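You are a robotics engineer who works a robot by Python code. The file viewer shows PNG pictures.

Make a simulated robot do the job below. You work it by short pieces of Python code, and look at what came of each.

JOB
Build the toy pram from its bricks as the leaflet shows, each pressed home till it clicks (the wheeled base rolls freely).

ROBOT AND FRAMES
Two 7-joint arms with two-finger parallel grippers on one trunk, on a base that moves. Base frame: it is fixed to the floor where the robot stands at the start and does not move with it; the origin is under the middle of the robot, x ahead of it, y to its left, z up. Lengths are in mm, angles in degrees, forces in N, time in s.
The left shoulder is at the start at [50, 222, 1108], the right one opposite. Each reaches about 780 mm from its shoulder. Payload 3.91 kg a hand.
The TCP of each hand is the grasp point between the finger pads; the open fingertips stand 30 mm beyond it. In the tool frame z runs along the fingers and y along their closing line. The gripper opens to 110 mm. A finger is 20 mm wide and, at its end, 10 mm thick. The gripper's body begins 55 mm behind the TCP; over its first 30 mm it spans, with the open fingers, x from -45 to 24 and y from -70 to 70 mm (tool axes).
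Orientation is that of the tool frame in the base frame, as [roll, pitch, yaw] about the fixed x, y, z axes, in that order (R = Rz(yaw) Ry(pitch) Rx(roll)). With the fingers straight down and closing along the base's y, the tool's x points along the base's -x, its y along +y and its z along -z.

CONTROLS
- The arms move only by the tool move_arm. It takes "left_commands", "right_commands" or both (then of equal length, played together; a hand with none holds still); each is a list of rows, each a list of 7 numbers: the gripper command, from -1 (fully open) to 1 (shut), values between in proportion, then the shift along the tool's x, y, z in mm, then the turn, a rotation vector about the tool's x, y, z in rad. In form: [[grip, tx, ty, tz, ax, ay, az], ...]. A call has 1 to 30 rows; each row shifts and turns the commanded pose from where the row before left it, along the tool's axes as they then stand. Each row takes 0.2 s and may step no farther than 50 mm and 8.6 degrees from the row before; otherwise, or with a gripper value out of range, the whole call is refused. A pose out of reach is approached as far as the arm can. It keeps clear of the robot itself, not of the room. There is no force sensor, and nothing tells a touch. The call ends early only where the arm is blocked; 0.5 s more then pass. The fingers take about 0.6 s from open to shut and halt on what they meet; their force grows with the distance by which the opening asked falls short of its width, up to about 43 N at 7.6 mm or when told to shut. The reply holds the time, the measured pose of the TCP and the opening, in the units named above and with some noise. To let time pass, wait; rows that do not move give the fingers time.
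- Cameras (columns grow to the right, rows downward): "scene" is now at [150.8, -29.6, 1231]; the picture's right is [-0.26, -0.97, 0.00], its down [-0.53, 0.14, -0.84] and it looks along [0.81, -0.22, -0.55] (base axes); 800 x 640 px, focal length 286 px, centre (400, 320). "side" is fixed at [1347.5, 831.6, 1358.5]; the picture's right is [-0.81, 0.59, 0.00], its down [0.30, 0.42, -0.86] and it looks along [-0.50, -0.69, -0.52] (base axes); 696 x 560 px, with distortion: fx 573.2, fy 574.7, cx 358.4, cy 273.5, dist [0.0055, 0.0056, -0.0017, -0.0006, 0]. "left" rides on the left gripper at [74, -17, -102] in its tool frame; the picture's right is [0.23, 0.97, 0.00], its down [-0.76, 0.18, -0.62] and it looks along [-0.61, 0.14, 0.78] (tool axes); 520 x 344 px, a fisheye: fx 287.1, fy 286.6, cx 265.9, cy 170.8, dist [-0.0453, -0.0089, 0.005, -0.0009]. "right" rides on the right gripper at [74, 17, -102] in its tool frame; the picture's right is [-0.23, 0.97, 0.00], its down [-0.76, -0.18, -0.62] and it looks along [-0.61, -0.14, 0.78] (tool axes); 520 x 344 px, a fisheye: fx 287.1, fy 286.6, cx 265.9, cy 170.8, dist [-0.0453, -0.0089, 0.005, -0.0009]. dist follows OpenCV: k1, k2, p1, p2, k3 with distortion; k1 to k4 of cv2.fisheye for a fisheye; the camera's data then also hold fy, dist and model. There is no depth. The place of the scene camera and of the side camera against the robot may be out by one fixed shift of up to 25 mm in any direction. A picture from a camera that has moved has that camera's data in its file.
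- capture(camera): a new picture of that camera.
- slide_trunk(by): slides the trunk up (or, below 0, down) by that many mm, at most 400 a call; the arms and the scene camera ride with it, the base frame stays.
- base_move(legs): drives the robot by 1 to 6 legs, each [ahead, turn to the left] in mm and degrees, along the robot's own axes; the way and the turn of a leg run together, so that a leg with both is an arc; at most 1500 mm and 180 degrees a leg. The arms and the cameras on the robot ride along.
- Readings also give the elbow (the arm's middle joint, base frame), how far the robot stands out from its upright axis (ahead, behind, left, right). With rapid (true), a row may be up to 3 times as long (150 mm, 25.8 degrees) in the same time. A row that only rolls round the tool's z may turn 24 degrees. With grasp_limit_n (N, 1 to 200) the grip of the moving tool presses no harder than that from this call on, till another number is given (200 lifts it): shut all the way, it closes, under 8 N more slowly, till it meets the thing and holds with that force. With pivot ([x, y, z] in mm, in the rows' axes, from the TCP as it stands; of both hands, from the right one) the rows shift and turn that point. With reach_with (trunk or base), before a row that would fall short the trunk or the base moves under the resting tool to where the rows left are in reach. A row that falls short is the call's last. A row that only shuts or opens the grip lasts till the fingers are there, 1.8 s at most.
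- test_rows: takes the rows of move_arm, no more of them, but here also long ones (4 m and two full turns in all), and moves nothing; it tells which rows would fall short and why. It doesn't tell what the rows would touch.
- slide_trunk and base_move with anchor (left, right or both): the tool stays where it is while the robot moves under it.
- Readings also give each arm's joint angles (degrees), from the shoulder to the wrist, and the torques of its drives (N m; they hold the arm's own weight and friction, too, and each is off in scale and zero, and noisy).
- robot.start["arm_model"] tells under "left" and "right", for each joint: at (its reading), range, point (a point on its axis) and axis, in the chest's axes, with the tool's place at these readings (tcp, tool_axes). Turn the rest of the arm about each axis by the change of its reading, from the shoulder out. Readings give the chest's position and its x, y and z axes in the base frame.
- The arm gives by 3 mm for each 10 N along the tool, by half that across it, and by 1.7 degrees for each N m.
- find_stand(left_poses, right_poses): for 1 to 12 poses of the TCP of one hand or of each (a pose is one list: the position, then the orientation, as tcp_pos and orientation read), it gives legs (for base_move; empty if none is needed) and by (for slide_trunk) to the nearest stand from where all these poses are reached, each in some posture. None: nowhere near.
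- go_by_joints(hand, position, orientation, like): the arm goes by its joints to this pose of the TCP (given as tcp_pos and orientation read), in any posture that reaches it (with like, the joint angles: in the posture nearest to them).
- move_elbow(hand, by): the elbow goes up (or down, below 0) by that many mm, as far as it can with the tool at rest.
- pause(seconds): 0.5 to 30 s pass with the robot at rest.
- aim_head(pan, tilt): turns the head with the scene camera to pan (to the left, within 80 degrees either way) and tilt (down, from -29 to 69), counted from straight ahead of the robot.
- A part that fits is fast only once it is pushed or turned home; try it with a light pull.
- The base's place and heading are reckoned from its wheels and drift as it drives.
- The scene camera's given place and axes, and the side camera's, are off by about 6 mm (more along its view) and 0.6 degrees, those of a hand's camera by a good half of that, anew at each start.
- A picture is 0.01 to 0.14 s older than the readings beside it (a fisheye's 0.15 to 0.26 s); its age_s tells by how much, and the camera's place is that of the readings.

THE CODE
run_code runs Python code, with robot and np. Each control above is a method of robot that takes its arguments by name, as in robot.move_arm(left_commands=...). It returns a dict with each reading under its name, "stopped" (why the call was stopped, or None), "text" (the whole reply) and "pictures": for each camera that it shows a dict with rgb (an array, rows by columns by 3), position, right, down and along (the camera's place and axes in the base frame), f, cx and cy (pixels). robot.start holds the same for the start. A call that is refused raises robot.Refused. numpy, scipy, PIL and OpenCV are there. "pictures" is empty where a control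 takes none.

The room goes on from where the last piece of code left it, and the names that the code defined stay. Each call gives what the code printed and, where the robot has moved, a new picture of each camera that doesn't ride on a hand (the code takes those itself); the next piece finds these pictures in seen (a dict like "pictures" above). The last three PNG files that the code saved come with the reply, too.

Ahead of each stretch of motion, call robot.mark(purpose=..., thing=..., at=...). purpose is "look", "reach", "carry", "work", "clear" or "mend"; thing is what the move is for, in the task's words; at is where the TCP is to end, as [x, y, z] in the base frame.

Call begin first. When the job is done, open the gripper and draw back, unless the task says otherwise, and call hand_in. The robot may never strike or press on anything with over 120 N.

Request:
begin()

```text
The code runs in /workdir/runs/start0.
time_s: 0.0
left_tcp_pos: [447.2, 151.1, 1053.6]
left_orientation: [-180.0, 0.0, -179.8]
left_grip_width: 110.2
left_joint angles: [95.6, 35.3, -71.9, 95.1, 96.9, -110.7, 61.9]
left_joint torques: [11.6, -0.61, 6.08, -0.26, 0.14, -0.25, 0.15]
left_elbow: [303.2, 378.7, 1138.7]
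right_tcp_pos: [315.3, -131.7, 1076.5]
right_orientation: [-180.0, 0.0, 180.0]
right_grip_width: 109.9
right_joint angles: [94.5, 37.4, -60.3, 121.4, -68.5, 115.2, -90.2]
right_joint torques: [10.15, -0.2, 5.34, -1.47, -0.09, 0.09, 0.04]
right_elbow: [297.3, -388.4, 1139.6]
trunk travel left (down, up): [-350.0, 132.0]
robot x, y, heading: [-2.2, 1.2, -0.2]
stands out: [493.0, 293.0, 448.0, 459.0]
chest position: [-0.4, -0.3, 1107.1]
chest axes: [[1.0, 0.0, 0.0], [0.0, 1.0, 0.0], [0.0, 0.0, 1.0]]
head pan, tilt: [-14.9, 33.3]
at 0 s; pictures: scene, side
```

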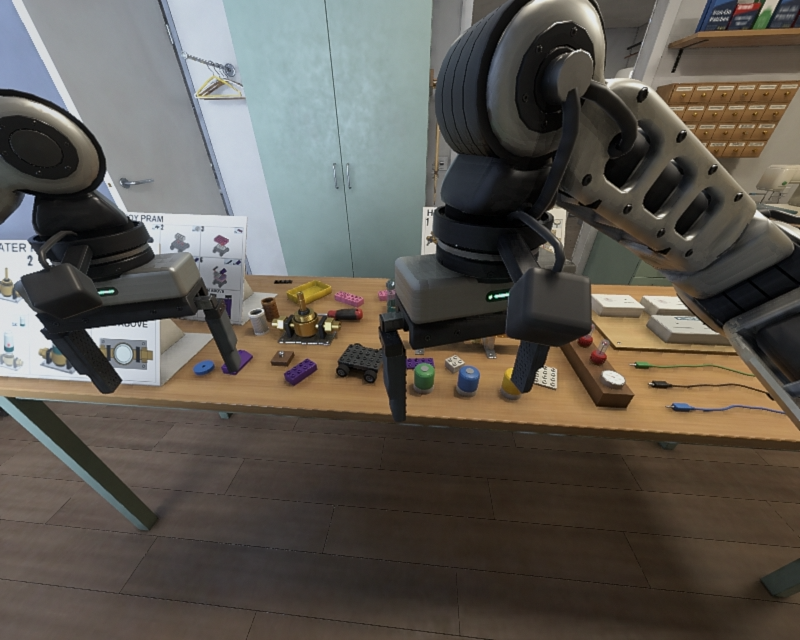

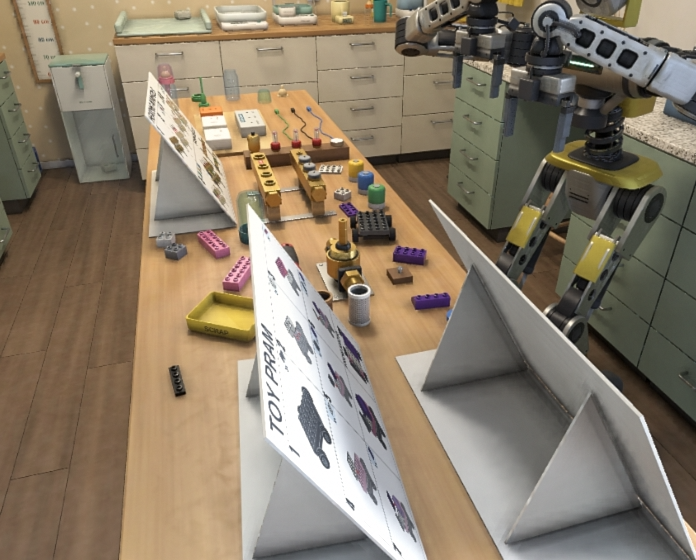

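```python
import numpy as np, cv2, os
from PIL import Image
print(robot.start.keys())
print(robot.start['arm_model'])
P={}
for c in ['scene','side','left','right']:
    r=robot.capture(camera=c)
    p=r['pictures'][c]; P[c]=p
    print(c,{k:v for k,v in p.items() if k!='rgb'})
def save(name,img,s=1,box=None):
    if box is not None: img=img[box[1]:box[3],box[0]:box[2]]
    if s!=1: img=cv2.resize(img,None,fx=s,fy=s,interpolation=cv2.INTER_CUBIC)
    Image.fromarray(img).save(name)
save('l.png',P['left']['rgb'],2)
save('r.png',P['right']['rgb'],2)
save('s.png',P['scene']['rgb'],3,(100,180,560,440))
print(os.getcwd())
```

```text
dict_keys(['stopped', 'text', 'time_s', 'left_tcp_pos', 'left_orientation', 'left_grip_width', 'left_joint angles', 'left_joint torques', 'left_elbow', 'right_tcp_pos', 'right_orientation', 'right_grip_width', 'right_joint angles', 'right_joint torques', 'right_elbow', 'trunk travel left (down, up)', 'robot x, y, heading', 'stands out', 'chest position', 'chest axes', 'head pan, tilt', 'pictures', 'arm_model'])
{'left': {'at': [95.62, 35.26, -71.9, 95.07, 96.9, -110.72, 61.92], 'range': [[-66.0, 170.0], [-23.0, 147.0], [-147.0, 147.0], [2.0, 144.0], [-164.0, 164.0], [-115.0, 115.0], [-172.0, 172.0]], 'point': [[50.0, 157.8, 0.0], [50.0, 222.2, 0.0], [122.6, 273.8, 7.1], [302.1, 378.5, 31.1], [360.0, 312.7, 66.0], [446.5, 151.3, 135.4], [446.5, 151.3, 80.4]], 'axis': [[0.0, -1.0, 0.0], [-0.098, 0.0, 0.9952], [-0.8126, -0.5773, -0.08], [0.2716, -0.2537, -0.9284], [-0.4418, 0.8241, -0.3545], [-0.8814, -0.4723, 0.0005], [0.0002, 0.0008, 1.0]], 'slides': [False, False, False, False, False, False, False], 'tcp': [446.5, 151.1, -54.6], 'tool_axes': [[-1.0, -0.0018, 0.0002], [-0.0018, 1.0, -0.0008], [-0.0002, -0.0008, -1.0]]}, 'right': {'at': [94.47, 37.37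, -60.26, 121.36, -68.51, 115.16, -90.21], 'range': [[-66.0, 170.0], [-23.0, 147.0], [-147.0, 147.0], [2.0, 144.0], [-164.0, 164.0], [-115.0, 115.0], [-172.0, 172.0]], 'point': [[50.0, -157.8, 0.0], [50.0, -222.2, 0.0], [120.7, -276.4, 5.5], [295.5, -389.1, 29.1], [314.4, -308.8, 74.9], [315.1, -131.6, 158.2], [315.1, -131.6, 103.2]], 'axis': [[0.0, -1.0, 0.0], [0.0779, 0.0, -0.997], [0.7923, -0.6069, 0.0619], [-0.3678, -0.3943, 0.8422], [0.0033, 0.9051, 0.4252], [-1.0, 0.0036, 0.0], [0.0, 0.0, -1.0]], 'slides': [False, False, False, False, False, False, False], 'tcp': [315.1, -131.6, -31.8], 'tool_axes': [[-1.0, 0.0, 0.0], [0.0, 1.0, 0.0], [0.0, 0.0, -1.0]]}}
scene {'position': array([ 150.8,  -29.6, 1231. ]), 'right': array([-0.2578, -0.9662,  0.    ]), 'down': array([-0.531 ,  0.1416, -0.8355]), 'along': array([ 0.8072, -0.2153, -0.5495]), 'f': 285.7, 'cx': 400.0, 'cy': 320.0, 'age_s': 0.033}
side {'position': array([1347.5,  831.6, 1358.5]), 'right': array([-0.8085,  0.5885,  0.    ]), 'down': array([ 0.3041,  0.4178, -0.8561]), 'along': array([-0.5038, -0.6922, -0.5168]), 'f': 573.2, 'cx': 358.4, 'cy': 273.5, 'fy': 574.7, 'dist': array([ 0.0055,  0.0056, -0.0017, -0.0006,  0.    ]), 'model': 'radial', 'age_s': 0.026}
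left {'position': array([ 373. ,  134.3, 1156.4]), 'right': array([-0.2293,  0.9733, -0.0011]), 'down': array([0.7618, 0.1802, 0.6222]), 'along': array([ 0.6059,  0.1419, -0.7828]), 'f': 287.1, 'cx': 265.9, 'cy': 170.8, 'fy': 286.6, 'dist': array([-0.0453, -0.0089,  0.005 , -0.0009]), 'model': 'fisheye', 'age_s': 0.235}
right {'position': array([ 240.8, -114.7, 1177.9]), 'right': array([0.2269, 0.9739, 0.    ]), 'down': array([ 0.7616, -0.1775,  0.6233]), 'along': array([ 0.607 , -0.1415, -0.782 ]), 'f': 287.1, 'cx': 265.9, 'cy': 170.8, 'fy': 286.6, 'dist': array([-0.0453, -0.0089,  0.005 , -0.0009]), 'model': 'fisheye', 'age_s': 0.223}
/workdir/runs/start0
at 0 s; pictures: l.png, r.png, s.png
```

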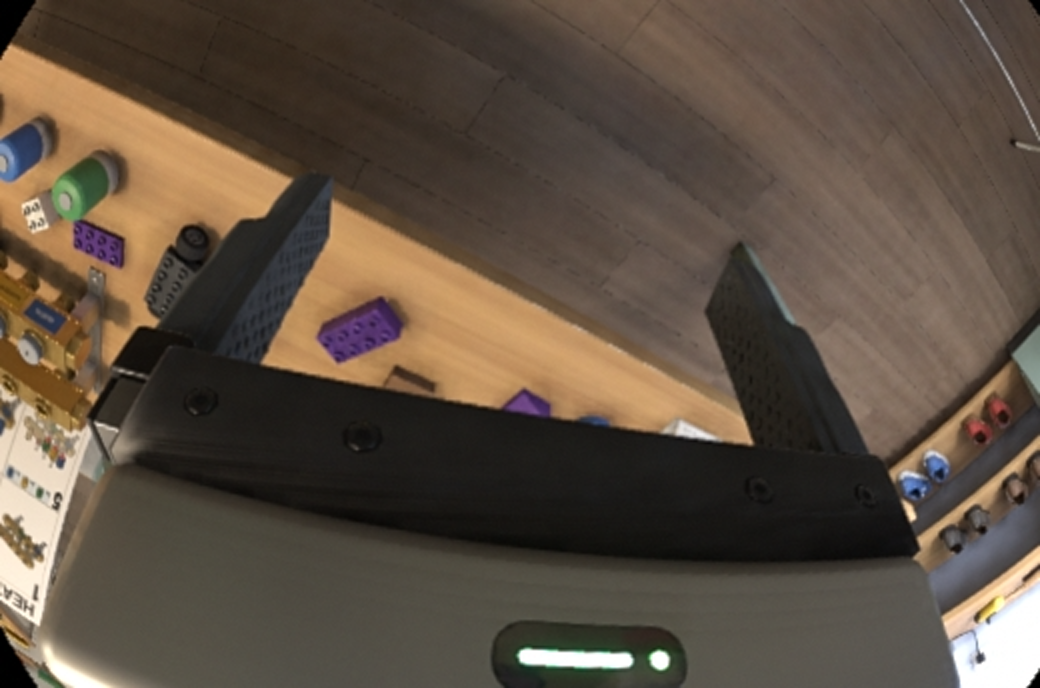

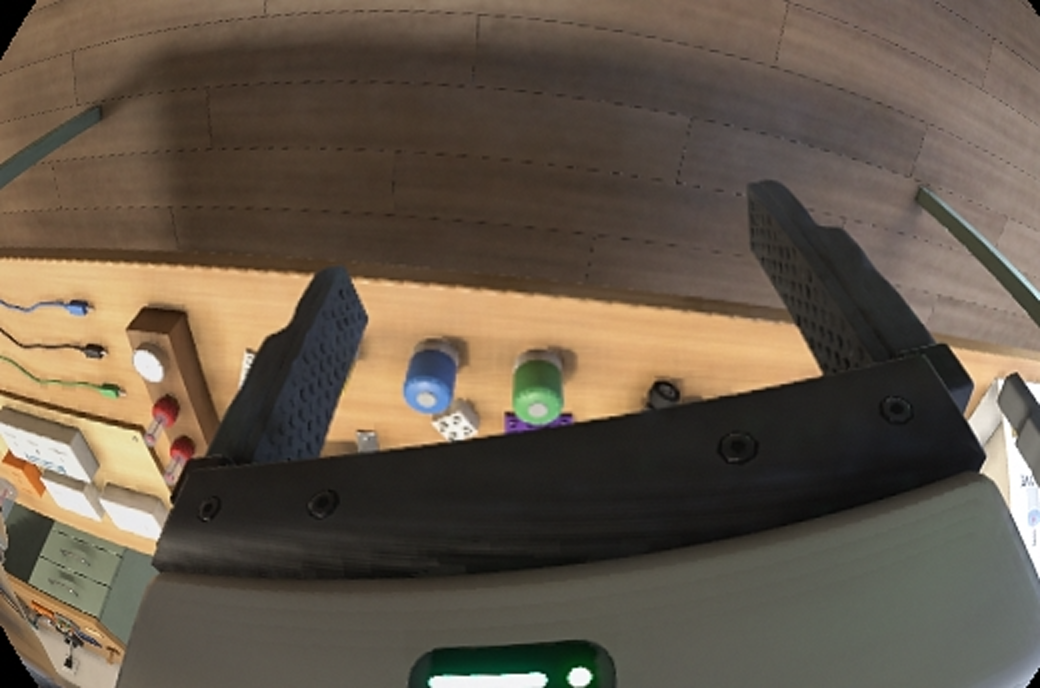

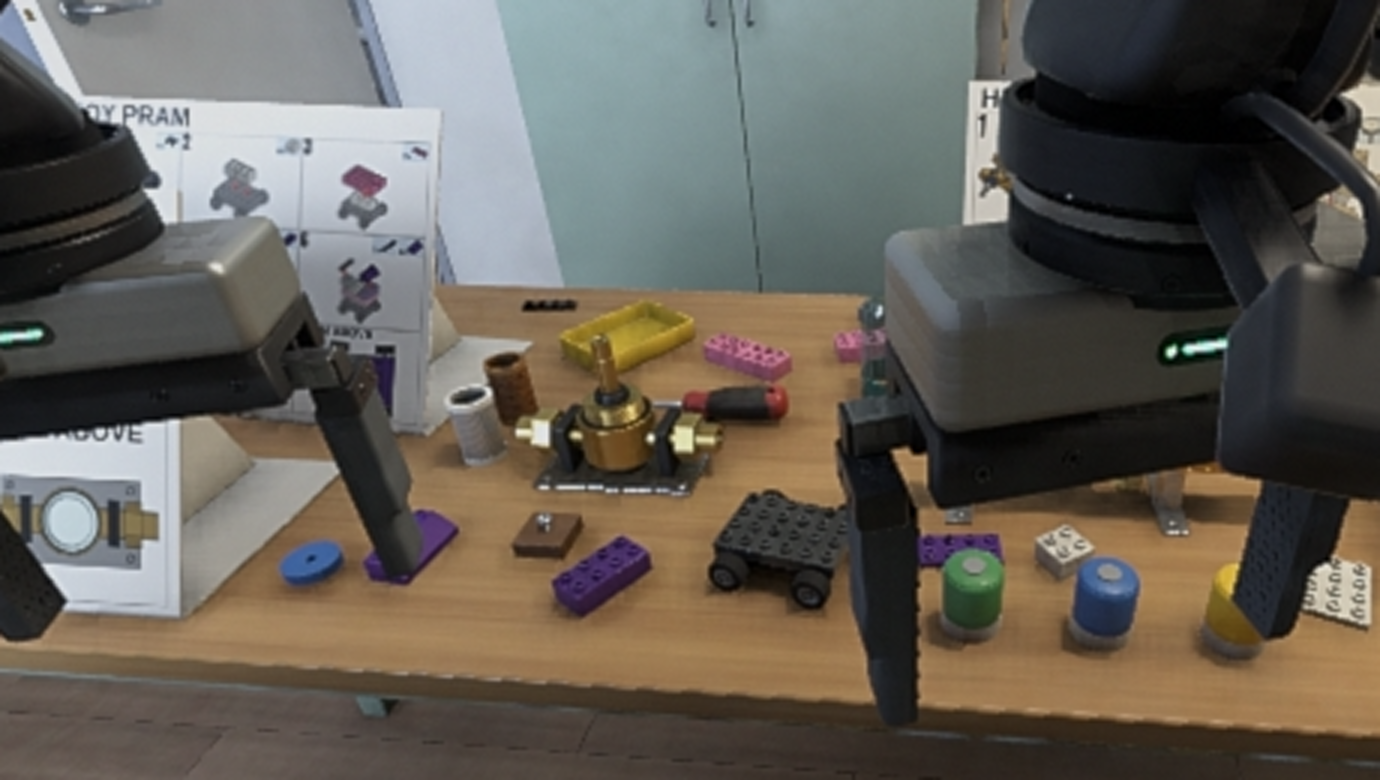

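```python
save('a.png',P['side']['rgb'],4,(230,190,440,560))
save('b.png',P['side']['rgb'],4,(140,140,480,420))
def Rmat(rpy):
    from scipy.spatial.transform import Rotation as Ro
    return Ro.from_euler('xyz',rpy,degrees=True).as_matrix()
def camK(p):
    return np.array([[p['f'],0,p['cx']],[0,p.get('fy',p['f']),p['cy']],[0,0,1.]])
def camR(p): return np.array([p['right'],p['down'],p['along']],float).T
def ray(p,uv):
    uv=np.array(uv,float).reshape(-1,1,2); K=camK(p)
    if p.get('model')=='fisheye': n=cv2.fisheye.undistortPoints(uv,K,np.array(p['dist'],float)).reshape(-1,2)
    elif p.get('model')=='radial': n=cv2.undistortPoints(uv,K,np.array(p['dist'],float)).reshape(-1,2)
    else: n=(uv.reshape(-1,2)-[p['cx'],p['cy']])/p['f']
    d=np.c_[n,np.ones(len(n))]@camR(p).T
    return d/np.linalg.norm(d,axis=1,keepdims=True)
def proj(p,X):
    X=np.array(X,float).reshape(-1,3); c=(X-p['position'])@camR(p); K=camK(p)
    if p.get('model')=='fisheye':
        r=np.hypot(c[:,0],c[:,1]); th=np.arctan2(r,c[:,2]); k=p['dist']
        td=th*(1+k[0]*th**2+k[1]*th**4+k[2]*th**6+k[3]*th**8); s=td/np.maximum(r,1e-9)
        return np.c_[K[0,0]*c[:,0]*s+K[0,2],K[1,1]*c[:,1]*s+K[1,2]]
    d=np.array(p['dist'],float) if p.get('model')=='radial' else np.zeros(5)
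    return cv2.projectPoints(c.reshape(-1,1,3),np.zeros(3),np.zeros(3),K,d)[0].reshape(-1,2)
def onz(p,uv,z):
    d=ray(p,uv); t=(z-p['position'][2])/d[:,2]; return p['position']+d*t[:,None]
def tri(obs):
    A=np.zeros((3,3));b=np.zeros(3);L=[]
    for p,uv in obs:
        d=ray(p,uv)[0];M=np.eye(3)-np.outer(d,d);A+=M;b+=M@p['position'];L.append((M,p['position']))
    X=np.linalg.solve(A,b); return X,[float(np.linalg.norm(M@(X-o))) for M,o in L]
np.set_printoptions(precision=1,suppress=True)
S,D,L,R=P['scene'],P['side'],P['left'],P['right']
print('green top',tri([(S,(424,369)),(D,(376,186)),(L,(33,100)),(R,(269,205))]))
print('purple',tri([(S,(301,369)),(D,(409,251)),(L,(181,166))]))
print('black 1x4',tri([(S,(283,281)),(D,(177,378))]))
print('pink',tri([(S,(349,296)),(D,(238,270))]))
print('tray',tri([(S,(309,290)),(D,(225,312))]))
```

```text
green top (array([ 560.6, -187. ,  836.9]), [10.443028347797268, 11.091034116631787, 9.99011415544241, 12.880247624373238])
purple (array([665.2,  63.5, 795.5]), [5.556367913790706, 3.377305792322806, 7.25523107255751])
black 1x4 (array([1180.5,  138.2,  776.5]), [0.6548725532514843, 0.6548725532512757])
pink (array([974.3, -79.1, 790.3]), [1.1652953174878413, 1.1652953174876945])
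tray (array([1055.5,   43.2,  790.9]), [2.2081951286354613, 2.208195128635237])
at 0 s; pictures: a.png, b.png
```

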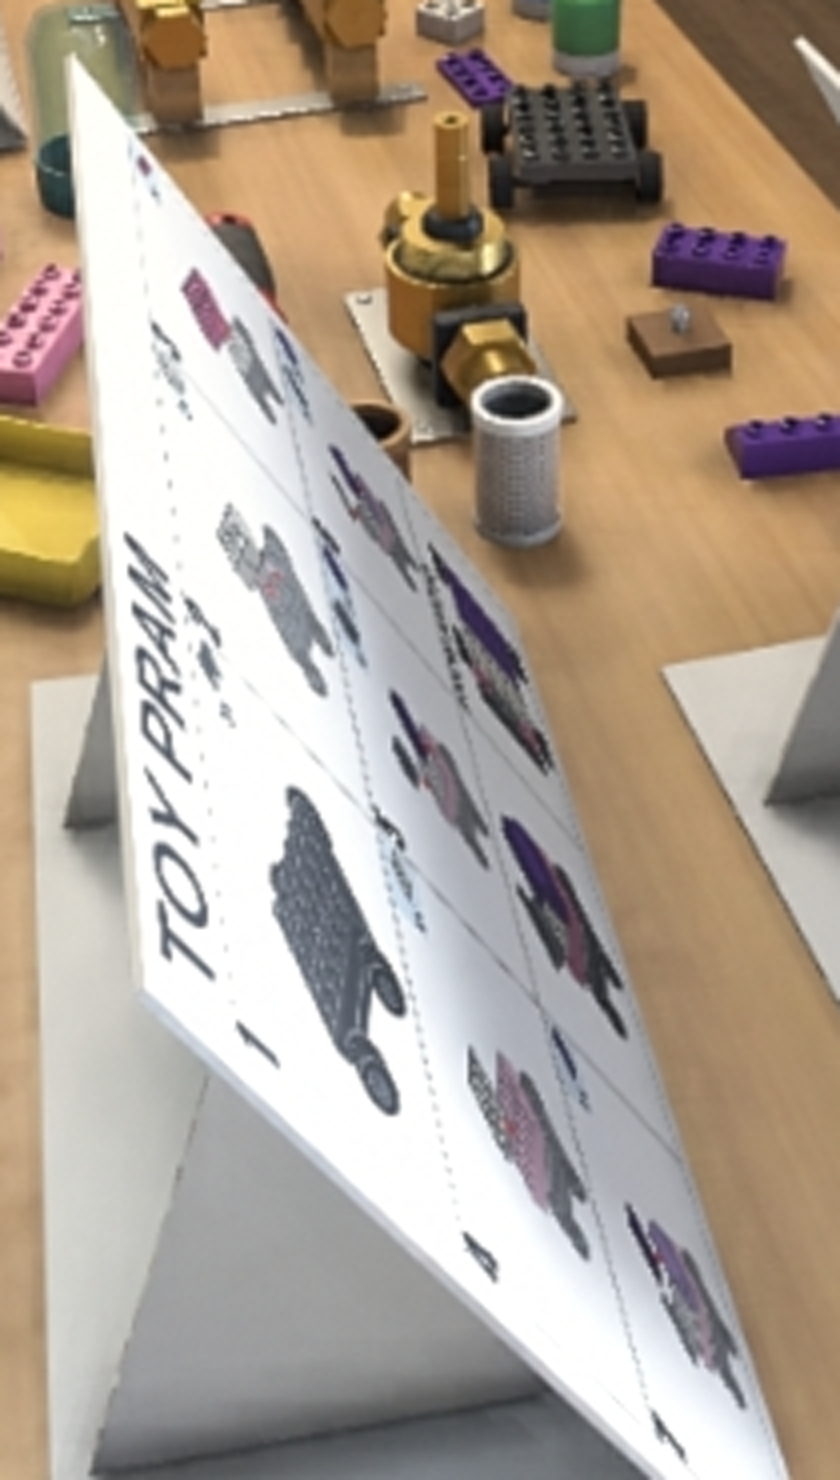

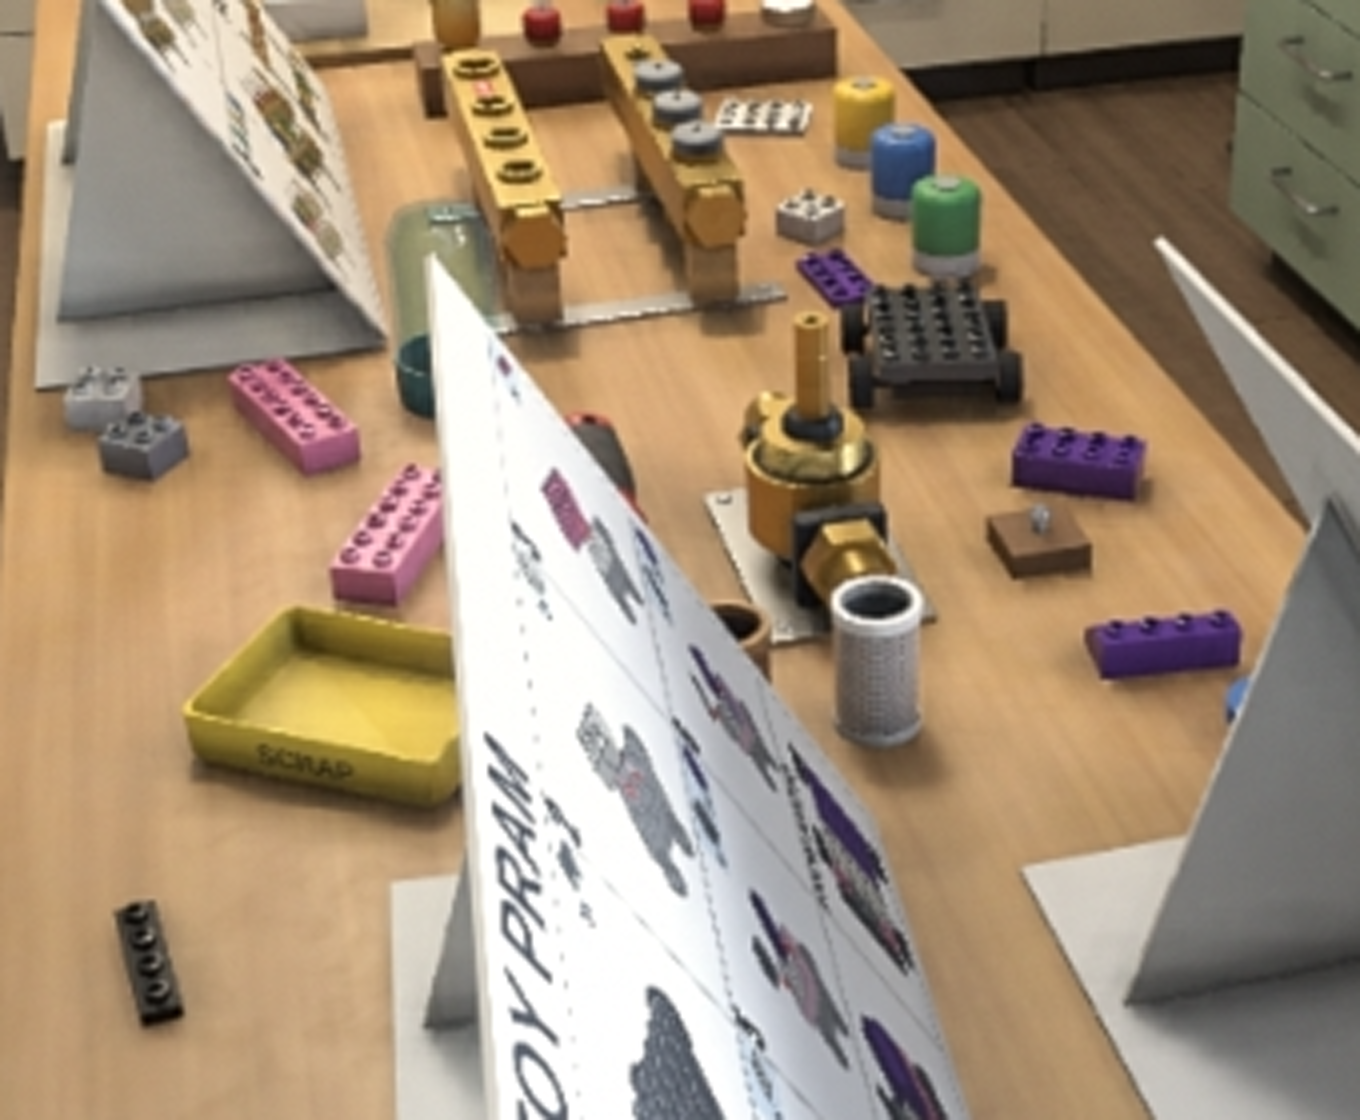

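```python
print('leaf TR',tri([(S,(247,216)),(D,(248,204))]))
print('leaf BR',tri([(S,(242,324)),(D,(360,347))]))
zt=772
print('front edge',onz(S,[(100,395),(300,409),(500,422),(780,440)],zt))
print('front edge side',onz(D,[(465,271),(400,200),(307,91)],zt))
print('back edge',onz(S,[(250,275),(380,278)],zt), onz(D,[(122,550),(150,150)],zt))
for n,uv in dict(base=(359,360),purple=(301,371),slope=(237,362),pl=(420,362),wh=(455,362),whpl=(545,377),pink=(349,298),blk=(283,281),valve=(306,340),brown=(283,358),cartridge=(259,332),green=(424,390),blue=(467,393)).items(): print(n,onz(S,uv,zt+8))
for n,uv in dict(base=(373,222),purple=(409,254),slope=(431,301),pl=(348,209),wh=(342,193),whpl=(331,169),pink=(238,273),pink2=(213,243),g1=(165,239),g2=(176,251),blk=(177,380),glass=(246,240)).items(): print(n,onz(D,uv,zt+8))
print('water TR',onz(D,(430,200),1030),onz(D,(641,415),1030),onz(S,(160,385),zt),onz(S,(213,335),zt),onz(D,(397,356),zt))
print('pram TL',onz(D,(266,438),1020),onz(D,(248,204),1020), onz(D,(237,360),zt))
print('heat TL',tri([(S,(423,207)),(D,(150,72))]), onz(D,(236,224),zt),onz(D,(149,236),zt))
```

```text
leaf TR (array([1048.9,  167.9, 1037.7]), [0.22501454251515066, 0.22501454251524197])
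leaf BR (array([912.8, 233.4, 774.6]), [3.671575267422394, 3.6715752674221256])
front edge [[ 711.1  469.8  772. ]
 [ 565.7   65.1  772. ]
 [ 436.3 -301.9  772. ]
 [ 273.8 -764.1  772. ]]
front edge side [[  598.3   163.5   772. ]
 [  481.8  -180.3   772. ]
 [   87.  -1263.2   772. ]]
back edge [[1277.9  266.6  772. ]
 [1122.5 -210.8  772. ]] [[1331.7  368.3  772. ]
 [ 862.6 -918.3  772. ]]
base [[671.8 -68.  780. ]]
purple [[668.4  63.9 780. ]]
slope [[738.6 209.7 780. ]]
pl [[ 627.8 -205.4  780. ]]
wh [[ 606.6 -284.8  780. ]]
whpl [[ 510.  -456.2  780. ]]
pink [[981.9 -79.5 780. ]]
blk [[1171.2  137.2  780. ]]
valve [[784.9  53.9 780. ]]
brown [[725.7 106.4 780. ]]
cartridge [[854.5 176.8 780. ]]
green [[ 542.7 -186.1  780. ]]
blue [[ 512.  -269.4  780. ]]
base [[ 622.4 -107.7  780. ]]
purple [[653.1  55.4 780. ]]
slope [[733.9 211.8 780. ]]
pl [[ 628.1 -199.1  780. ]]
wh [[ 585.  -286.8  780. ]]
whpl [[ 514.2 -443.1  780. ]]
pink [[972.8 -83.1 780. ]]
pink2 [[ 961.  -227.8  780. ]]
g1 [[1037.4 -305.7  780. ]]
g2 [[1037.9 -239.9  780. ]]
blk [[1183.3  145.8  780. ]]
glass [[ 897.7 -198.8  780. ]]
water TR [[ 828.5  289.7 1030. ]] [[ 974.1  696.6 1030. ]] [[711.2 360.5 772. ]] [[884.2 298.8 772. ]] [[875.8 288.4 772. ]]
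pram TL [[1220.3  535.2 1020. ]] [[1032.3  130.9 1020. ]] [[1087.   146.9  772. ]]
heat TL (array([ 989.9, -330.4, 1081.7]), [35.42166794814772, 35.42166794814821]) [[ 874.5 -298.1  772. ]] [[1056.7 -356.   772. ]]
at 0 s; pictures: none, as the robot has not moved
```

```python
save('a.png',P['side']['rgb'],3,(400,0,696,420))
print(onz(D,[(551,160),(600,150),(660,170)],800))
for uv in [(548,155),(505,265),(575,325),(560,345),(600,140),(520,215)]:
    d=ray(D,uv)[0]
    print(uv,[ (D['position']+d*(y-D['position'][1])/d[1]).round() for y in (-110,0,110)])
print(robot.find_stand(left_poses=[[1180,140,800,180,0,160]]))
print(robot.find_stand(right_poses=[[1037,-305,800,180,0,160],[640,-90,800,180,0,160]]))
```

```text
[[   7.8  -93.9  800. ]
 [-175.3  -62.7  800. ]
 [-163.1  127.8  800. ]]
(548, 155) [array([   3., -110.,  809.]), array([160.,   0., 873.]), array([317., 110., 937.])]
(505, 265) [array([ 118., -110.,  492.]), array([262.,   0., 593.]), array([406., 110., 694.])]
(575, 325) [array([-356., -110.,   65.]), array([-157.,    0.,  216.]), array([ 42., 110., 367.])]
(560, 345) [array([-284., -110.,    3.]), array([-93.,  -0., 161.]), array([ 97., 110., 320.])]
(600, 140) [array([-243., -110.,  804.]), array([-58.,   0., 869.]), array([128., 110., 934.])]
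(520, 215) [array([  85., -110.,  647.]), array([233.,   0., 730.]), array([380., 110., 813.])]
{'stopped': None, 'text': 'legs: [[0.0, -23.6], [1309.8, 0.0], [0.0, 23.6]]\nby: -200.0', 'legs': [[0.0, -23.6], [1309.8, 0.0], [0.0, 23.6]], 'by': -200.0, 'pictures': {}}
{'stopped': None, 'text': 'legs: [[0.0, -36.9], [375.0, 0.0], [0.0, 96.9]]\nby: -200.0', 'legs': [[0.0, -36.9], [375.0, 0.0], [0.0, 96.9]], 'by': -200.0, 'pictures': {}}
at 0 s; pictures: scene, side, a.png
```

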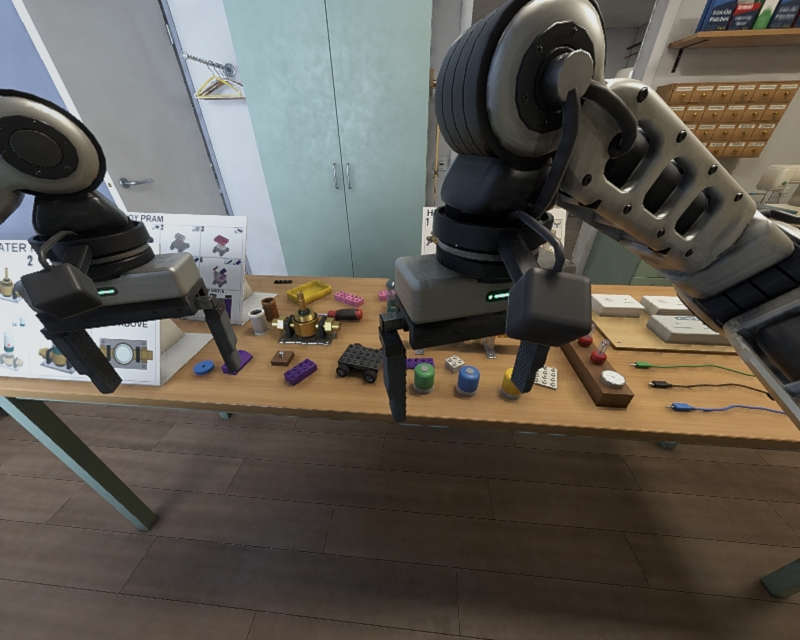

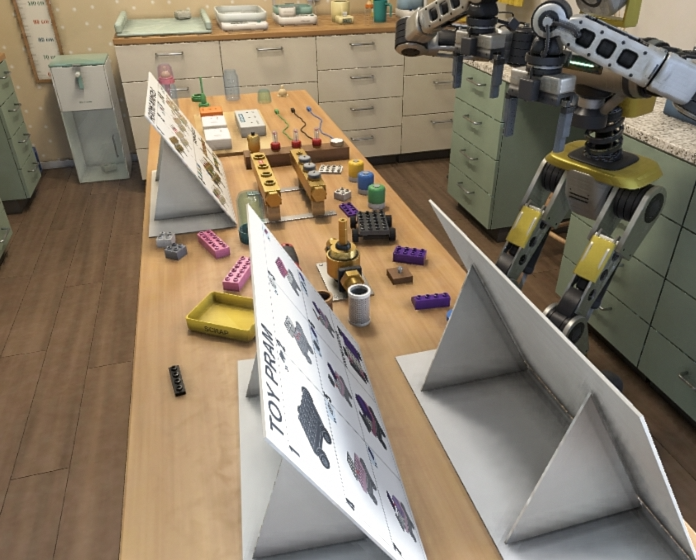

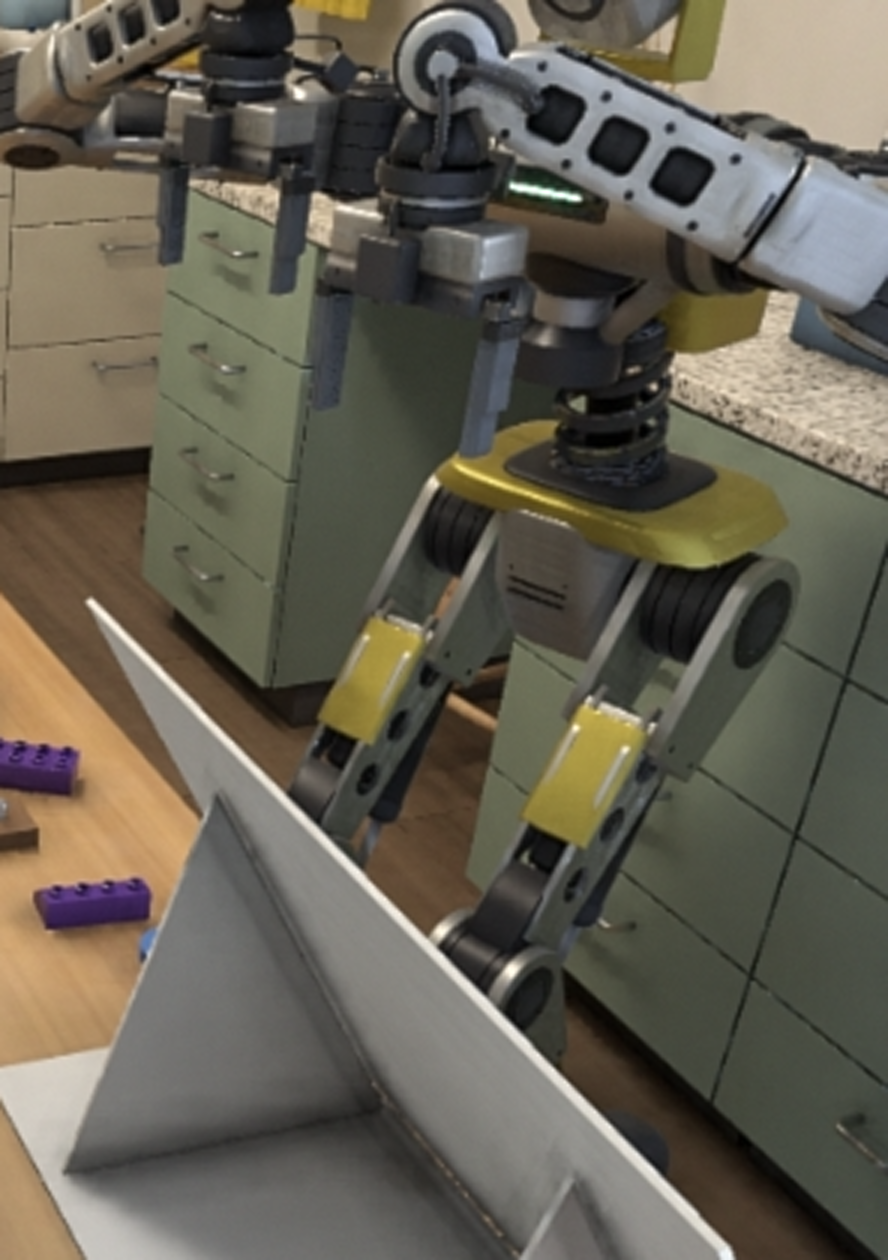

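```python
def ony(p,uv,y):
    d=ray(p,uv)[0]; return (p['position']+d*(y-p['position'][1])/d[1]).round()
def c3(x,y): return (400+x/3,y/3)
for n,uv,ys in [('spine base',c3(612,475),(0,)),('hip L outer',c3(765,610),(140,170,200)),('knee L outer',c3(530,995),(110,140,170)),('pelvis front mid',c3(540,510),(0,)),('pelvis R corner',c3(440,472),(-100,-130,-160)),('pelvis L corner',c3(660,560),(100,130,160)),('thigh L top',c3(610,708),(100,120,140)),('thigh R top',c3(400,620),(-100,-120,-140)),('thigh L bot',c3(555,835),(100,120,140)),('thigh R bot',c3(345,735),(-100,-120,-140)),('belly',c3(570,350),(0,)),('led',c3(550,190),(0,))]:
    print(n,[ony(D,uv,y) for y in ys])
th=np.radians(-19.5); U=np.array([np.cos(th),np.sin(th),0]); V=np.array([-np.sin(th),np.cos(th),0])
def uvz(X): X=np.array(X,float); return np.stack([X@U,X@V,X[...,2]],-1)
def xyz(u,v,z): return U*u+V*v+np.array([0,0,z])
print(uvz(onz(S,[(100,395),(300,409),(500,422),(780,440)],zt)))
print(uvz(onz(S,[(152,527),(780,595),(225,415),(668,447)],0)))
print(uvz(onz(D,[(465,271),(400,200),(307,91),(690,545)],zt)))
save('a.png',S['rgb'],2,(0,340,800,640))
```

```text
spine base [array([-98.,   0., 809.])]
hip L outer [array([-163.,  140.,  708.]), array([-97., 170., 736.]), array([-32., 200., 764.])]
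knee L outer [array([ 24., 110., 335.]), array([ 79., 140., 378.]), array([134., 170., 420.])]
pelvis front mid [array([  7.,   0., 799.])]
pelvis R corner [array([  21., -100.,  809.]), array([ -21., -130.,  791.]), array([ -64., -160.,  773.])]
pelvis L corner [array([-32., 100., 775.]), array([ 24., 130., 799.]), array([ 81., 160., 823.])]
thigh L top [array([-11., 100., 637.]), array([ 27., 120., 657.]), array([ 64., 140., 677.])]
thigh R top [array([  43., -100.,  665.]), array([  15., -120.,  651.]), array([ -13., -140.,  636.])]
thigh L bot [array([ 31., 100., 517.]), array([ 67., 120., 540.]), array([103., 140., 563.])]
thigh R bot [array([  99., -100.,  558.]), array([  73., -120.,  541.]), array([  46., -140.,  524.])]
belly [array([ 12.,   0., 943.])]
led [array([  86.,    0., 1081.])]
[[ 513.5  680.2  772. ]
 [ 511.6  250.2  772. ]
 [ 512.1 -138.9  772. ]
 [ 513.2 -628.9  772. ]]
[[  543.1   981.9     0. ]
 [  526.  -1161.1     0. ]
 [ 1047.6  1008.2     0. ]
 [ 1039.4 -1164.6     0. ]]
[[  509.4   353.8   772. ]
 [  514.4    -9.1   772. ]
 [  503.7 -1161.7   772. ]
 [  529.2   964.8   772. ]]
at 0 s; pictures: a.png
```

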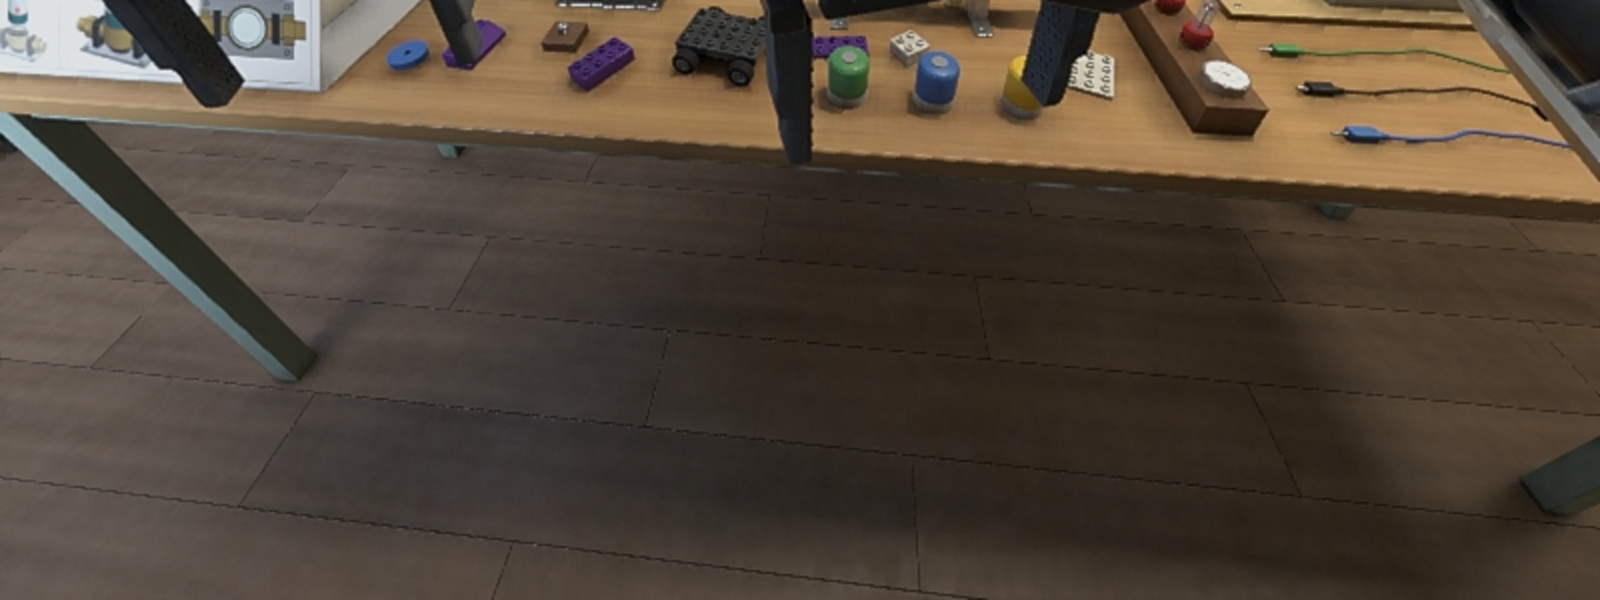

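```python
from scipy.optimize import least_squares
from scipy.spatial.transform import Rotation as Ro, Slerp
def arc(s,leg,n=1):
    x,y,h=s; L,a=leg; a=np.radians(a); out=[]
    for i in range(1,n+1):
        t=i/n; aa=a*t; c=L*t*np.sinc(aa/2/np.pi)
        out.append((x+c*np.cos(h+aa/2),y+c*np.sin(h+aa/2),h+aa))
    return out
s0=(-2.2,1.2,np.radians(-0.2)); tg=xyz(385,270,0)
def res(p):
    s=arc(s0,(p[0],p[1]))[-1]; s=arc(s,(p[2],-19.3-p[1]))[-1]
    return [s[0]-tg[0],s[1]-tg[1],(p[0]*1.6-p[2])]
p=least_squares(res,[200,50,300]).x; legs=[[p[0],p[1]],[p[2],-19.3-p[1]]]; print(legs)
s=s0
for lg in legs:
    for q in arc(s,lg,6):
        c,sn=np.cos(q[2]),np.sin(q[2])
        w=lambda a,b:uvz([q[0]+c*a-sn*b,q[1]+sn*a+c*b,0])[:2]
        print(w(0,0),round(np.degrees(q[2])+19.5),'hipR',w(30,-170),'L hand',w(447,221),'rear',w(-293,0))
    s=q
print(uvz(onz(D,[(266,438),(248,204),(430,200),(641,415)],1038)))
print(uvz(onz(D,[(480,232),(560,290),(600,340)],0)))
```

```text
[[np.float64(189.48133723908686), np.float64(42.822259347284955)], [np.float64(303.17013958253904), np.float64(-62.12225934728495)]]
[26.6 12.7] 26 hipR [ 129.2 -126.2] L hand [328.5 409.6] rear [-235.8 -117.8]
[53.9 28.4] 34 hipR [172.9 -96.6] L hand [304.1 459.8] rear [-190.2 -133.6]
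[79.1 47.5] 41 hipR [212.7 -61.8] L hand [273.8 506.6] rear [-143.  -143.6]
[101.7  69.5] 48 hipR [247.9 -22.3] L hand [237.8 549.2] rear [ -94.9 -147.7]
[121.4  94.2] 55 hipR [277.8  21.2] L hand [196.9 587.1] rear [ -46.8 -145.8]
[137.8 121.1] 62 hipR [302.1  68.2] L hand [151.5 619.6] rear [   0.8 -137.9]
[165.4 163.4] 52 hipR [317.5  81.8] L hand [268.4 651.3] rear [-16.  -66.7]
[200.  200.1] 41 hipR [335.   92.4] L hand [389.1 661.5] rear [-19.7   6.3]
[240.7 229.9] 31 hipR [354.1  99.8] L hand [509.6 649.9] rear [-10.3  78.7]
[286.1 251.9] 21 hipR [374.3 103.5] L hand [626.1 616.7] rear [ 12.1 148.3]
[334.7 265.4] 10 hipR [394.8 103.6] L hand [734.7 563.2] rear [ 46.5 212.8]
[385. 270.] 0 hipR [415. 100.] L hand [832. 491.] rear [ 92. 270.]
[[ 972.8  928.9 1038. ]
 [ 932.8  508.7 1038. ]
 [ 691.8  566.3 1038. ]
 [ 693.2  987.9 1038. ]]
[[ -374.  -1142.4     0. ]
 [ -454.1  -537.7     0. ]
 [ -398.2  -184.4     0. ]]
at 0 s; pictures: none, as the robot has not moved
```

```python
def show(r):
    global RD
    RD=r
    print('stopped',r['stopped'],'t',r['time_s'])
    for k in ['left_tcp_pos','left_orientation','left_grip_width','left_joint angles','right_tcp_pos','right_orientation','right_grip_width','right_joint angles','robot x, y, heading','chest position']:
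        if k in r: print(' ',k,r[k])
robot.mark(purpose='look',thing='the toy pram leaflet',at=[float(a) for a in xyz(832,421,1134)])
r=robot.slide_trunk(by=80)
r=robot.base_move(legs=[[189.5,42.8],[303.2,-62.1]]); show(r)
r=robot.aim_head(pan=15,tilt=50); print(r['text'])
```

```text
stopped None t 6.9
  left_tcp_pos [918.0, 120.4, 1134.0]
  left_orientation [-179.9, 0.0, 161.4]
  left_grip_width 110.2
  left_joint angles [95.7, 35.3, -72.0, 95.0, 97.0, -110.7, 61.8]
  right_tcp_pos [702.2, -104.9, 1156.1]
  right_orientation [-180.0, -0.2, 161.2]
  right_grip_width 109.9
  right_joint angles [94.5, 37.4, -60.3, 121.3, -68.5, 115.2, -90.2]
  robot x, y, heading [443.7, 125.1, -18.9]
  chest position [446.9, 121.9, 1188.1]
time_s: 8.3
left_tcp_pos: [918.2, 120.4, 1134.2]
left_orientation: [180.0, 0.0, 161.4]
left_grip_width: 110.2
left_joint angles: [95.7, 35.3, -72.0, 95.0, 97.0, -110.7, 61.8]
left_joint torques: [11.68, -0.98, 5.91, -0.09, 0.15, -0.22, 0.11]
left_elbow: [856.2, 382.0, 1220.5]
right_tcp_pos: [702.2, -104.9, 1156.3]
right_orientation: [-180.0, -0.2, 161.1]
right_grip_width: 109.9
right_joint angles: [94.5, 37.4, -60.3, 121.4, -68.5, 115.2, -90.2]
right_joint torques: [9.97, 0.08, 5.32, -1.16, -0.06, 0.01, 0.05]
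right_elbow: [600.1, -342.1, 1215.6]
trunk travel left (down, up): [-430.0, 53.0]
robot x, y, heading: [443.9, 125.0, -19.0]
stands out: [493.0, 293.0, 448.0, 458.0]
chest position: [447.0, 122.0, 1188.1]
chest axes: [[0.9464, -0.3231, 0.0], [0.3231, 0.9464, 0.0], [0.0, 0.0, 1.0]]
head pan, tilt: [15.1, 49.9]
at 8 s; pictures: scene, side
```

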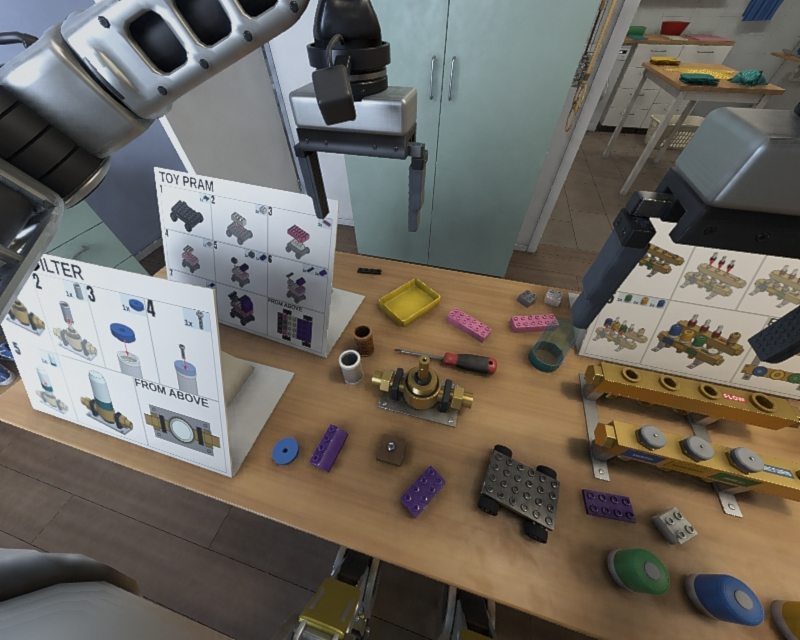

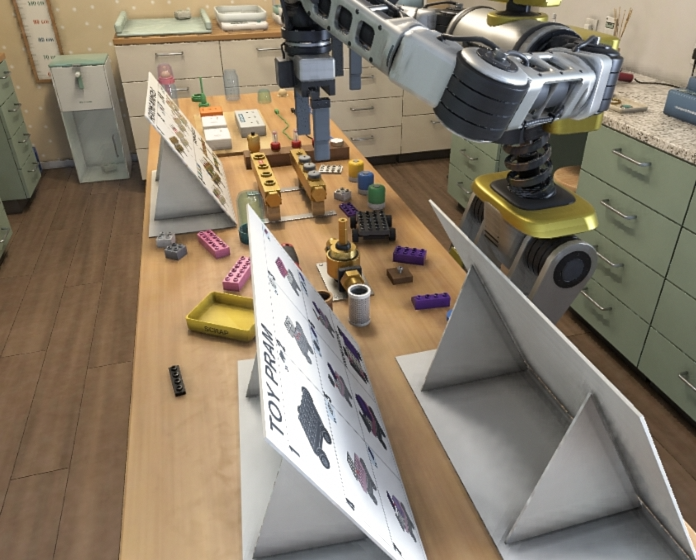

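```python
def avgcap(cam,n=6):
    ps=[robot.capture(camera=cam)['pictures'][cam] for i in range(n)]
    p=dict(ps[-1]); p['rgb']=np.mean([q['rgb'] for q in ps],0).round().astype(np.uint8)
    for k in ['position','right','down','along']: p[k]=np.mean([q[k] for q in ps],0)
    return p
S1=avgcap('scene'); D1=avgcap('side'); L1=avgcap('left',3)
save('a.png',S1['rgb'],6,(145,160,350,365))
def ortho(p,o,ex,ey,w,h,res):
    gx,gy=np.meshgrid(np.arange(0,w,res),np.arange(0,h,res))
    X=o+gx[...,None]*ex+gy[...,None]*ey
    m=proj(p,X.reshape(-1,3)).reshape(*gx.shape,2).astype(np.float32)
    return cv2.remap(p['rgb'],m[...,0],m[...,1],cv2.INTER_CUBIC)
save('b.png',S1['rgb'],3,(260,250,720,570))
save('c.png',L1['rgb'],2)
print(S1['position'],uvz(S1['position']))
for n,a,b in [('TL',(154,167),(266,438)),('TR',(338,199),(248,204)),('BR',(325,356),(360,347)),('waterTR',(214,289),(430,200)),('blk',(369,270),(177,378))]:
    X,e=tri([(S1,a),(D1,b)]); print(n,uvz(X),e)
```

```text
[ 581.4  102.  1279.6] [ 514.   290.2 1279.6]
TL [ 969.1  932.6 1038.2] [4.6237801776338765, 4.623780177633666]
TR [ 933.8  517.3 1042.2] [0.43228550112909264, 0.4322855011290256]
BR [782.7 529.3 776.7] [2.0701683533964417, 2.070168353396482]
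waterTR [ 694.1  572.8 1040.9] [0.6400429742566538, 0.6400429742566207]
blk [1065.3  531.   781.2] [1.5279295491527796, 1.5279295491530833]
at 8 s; pictures: a.png, b.png, c.png
```

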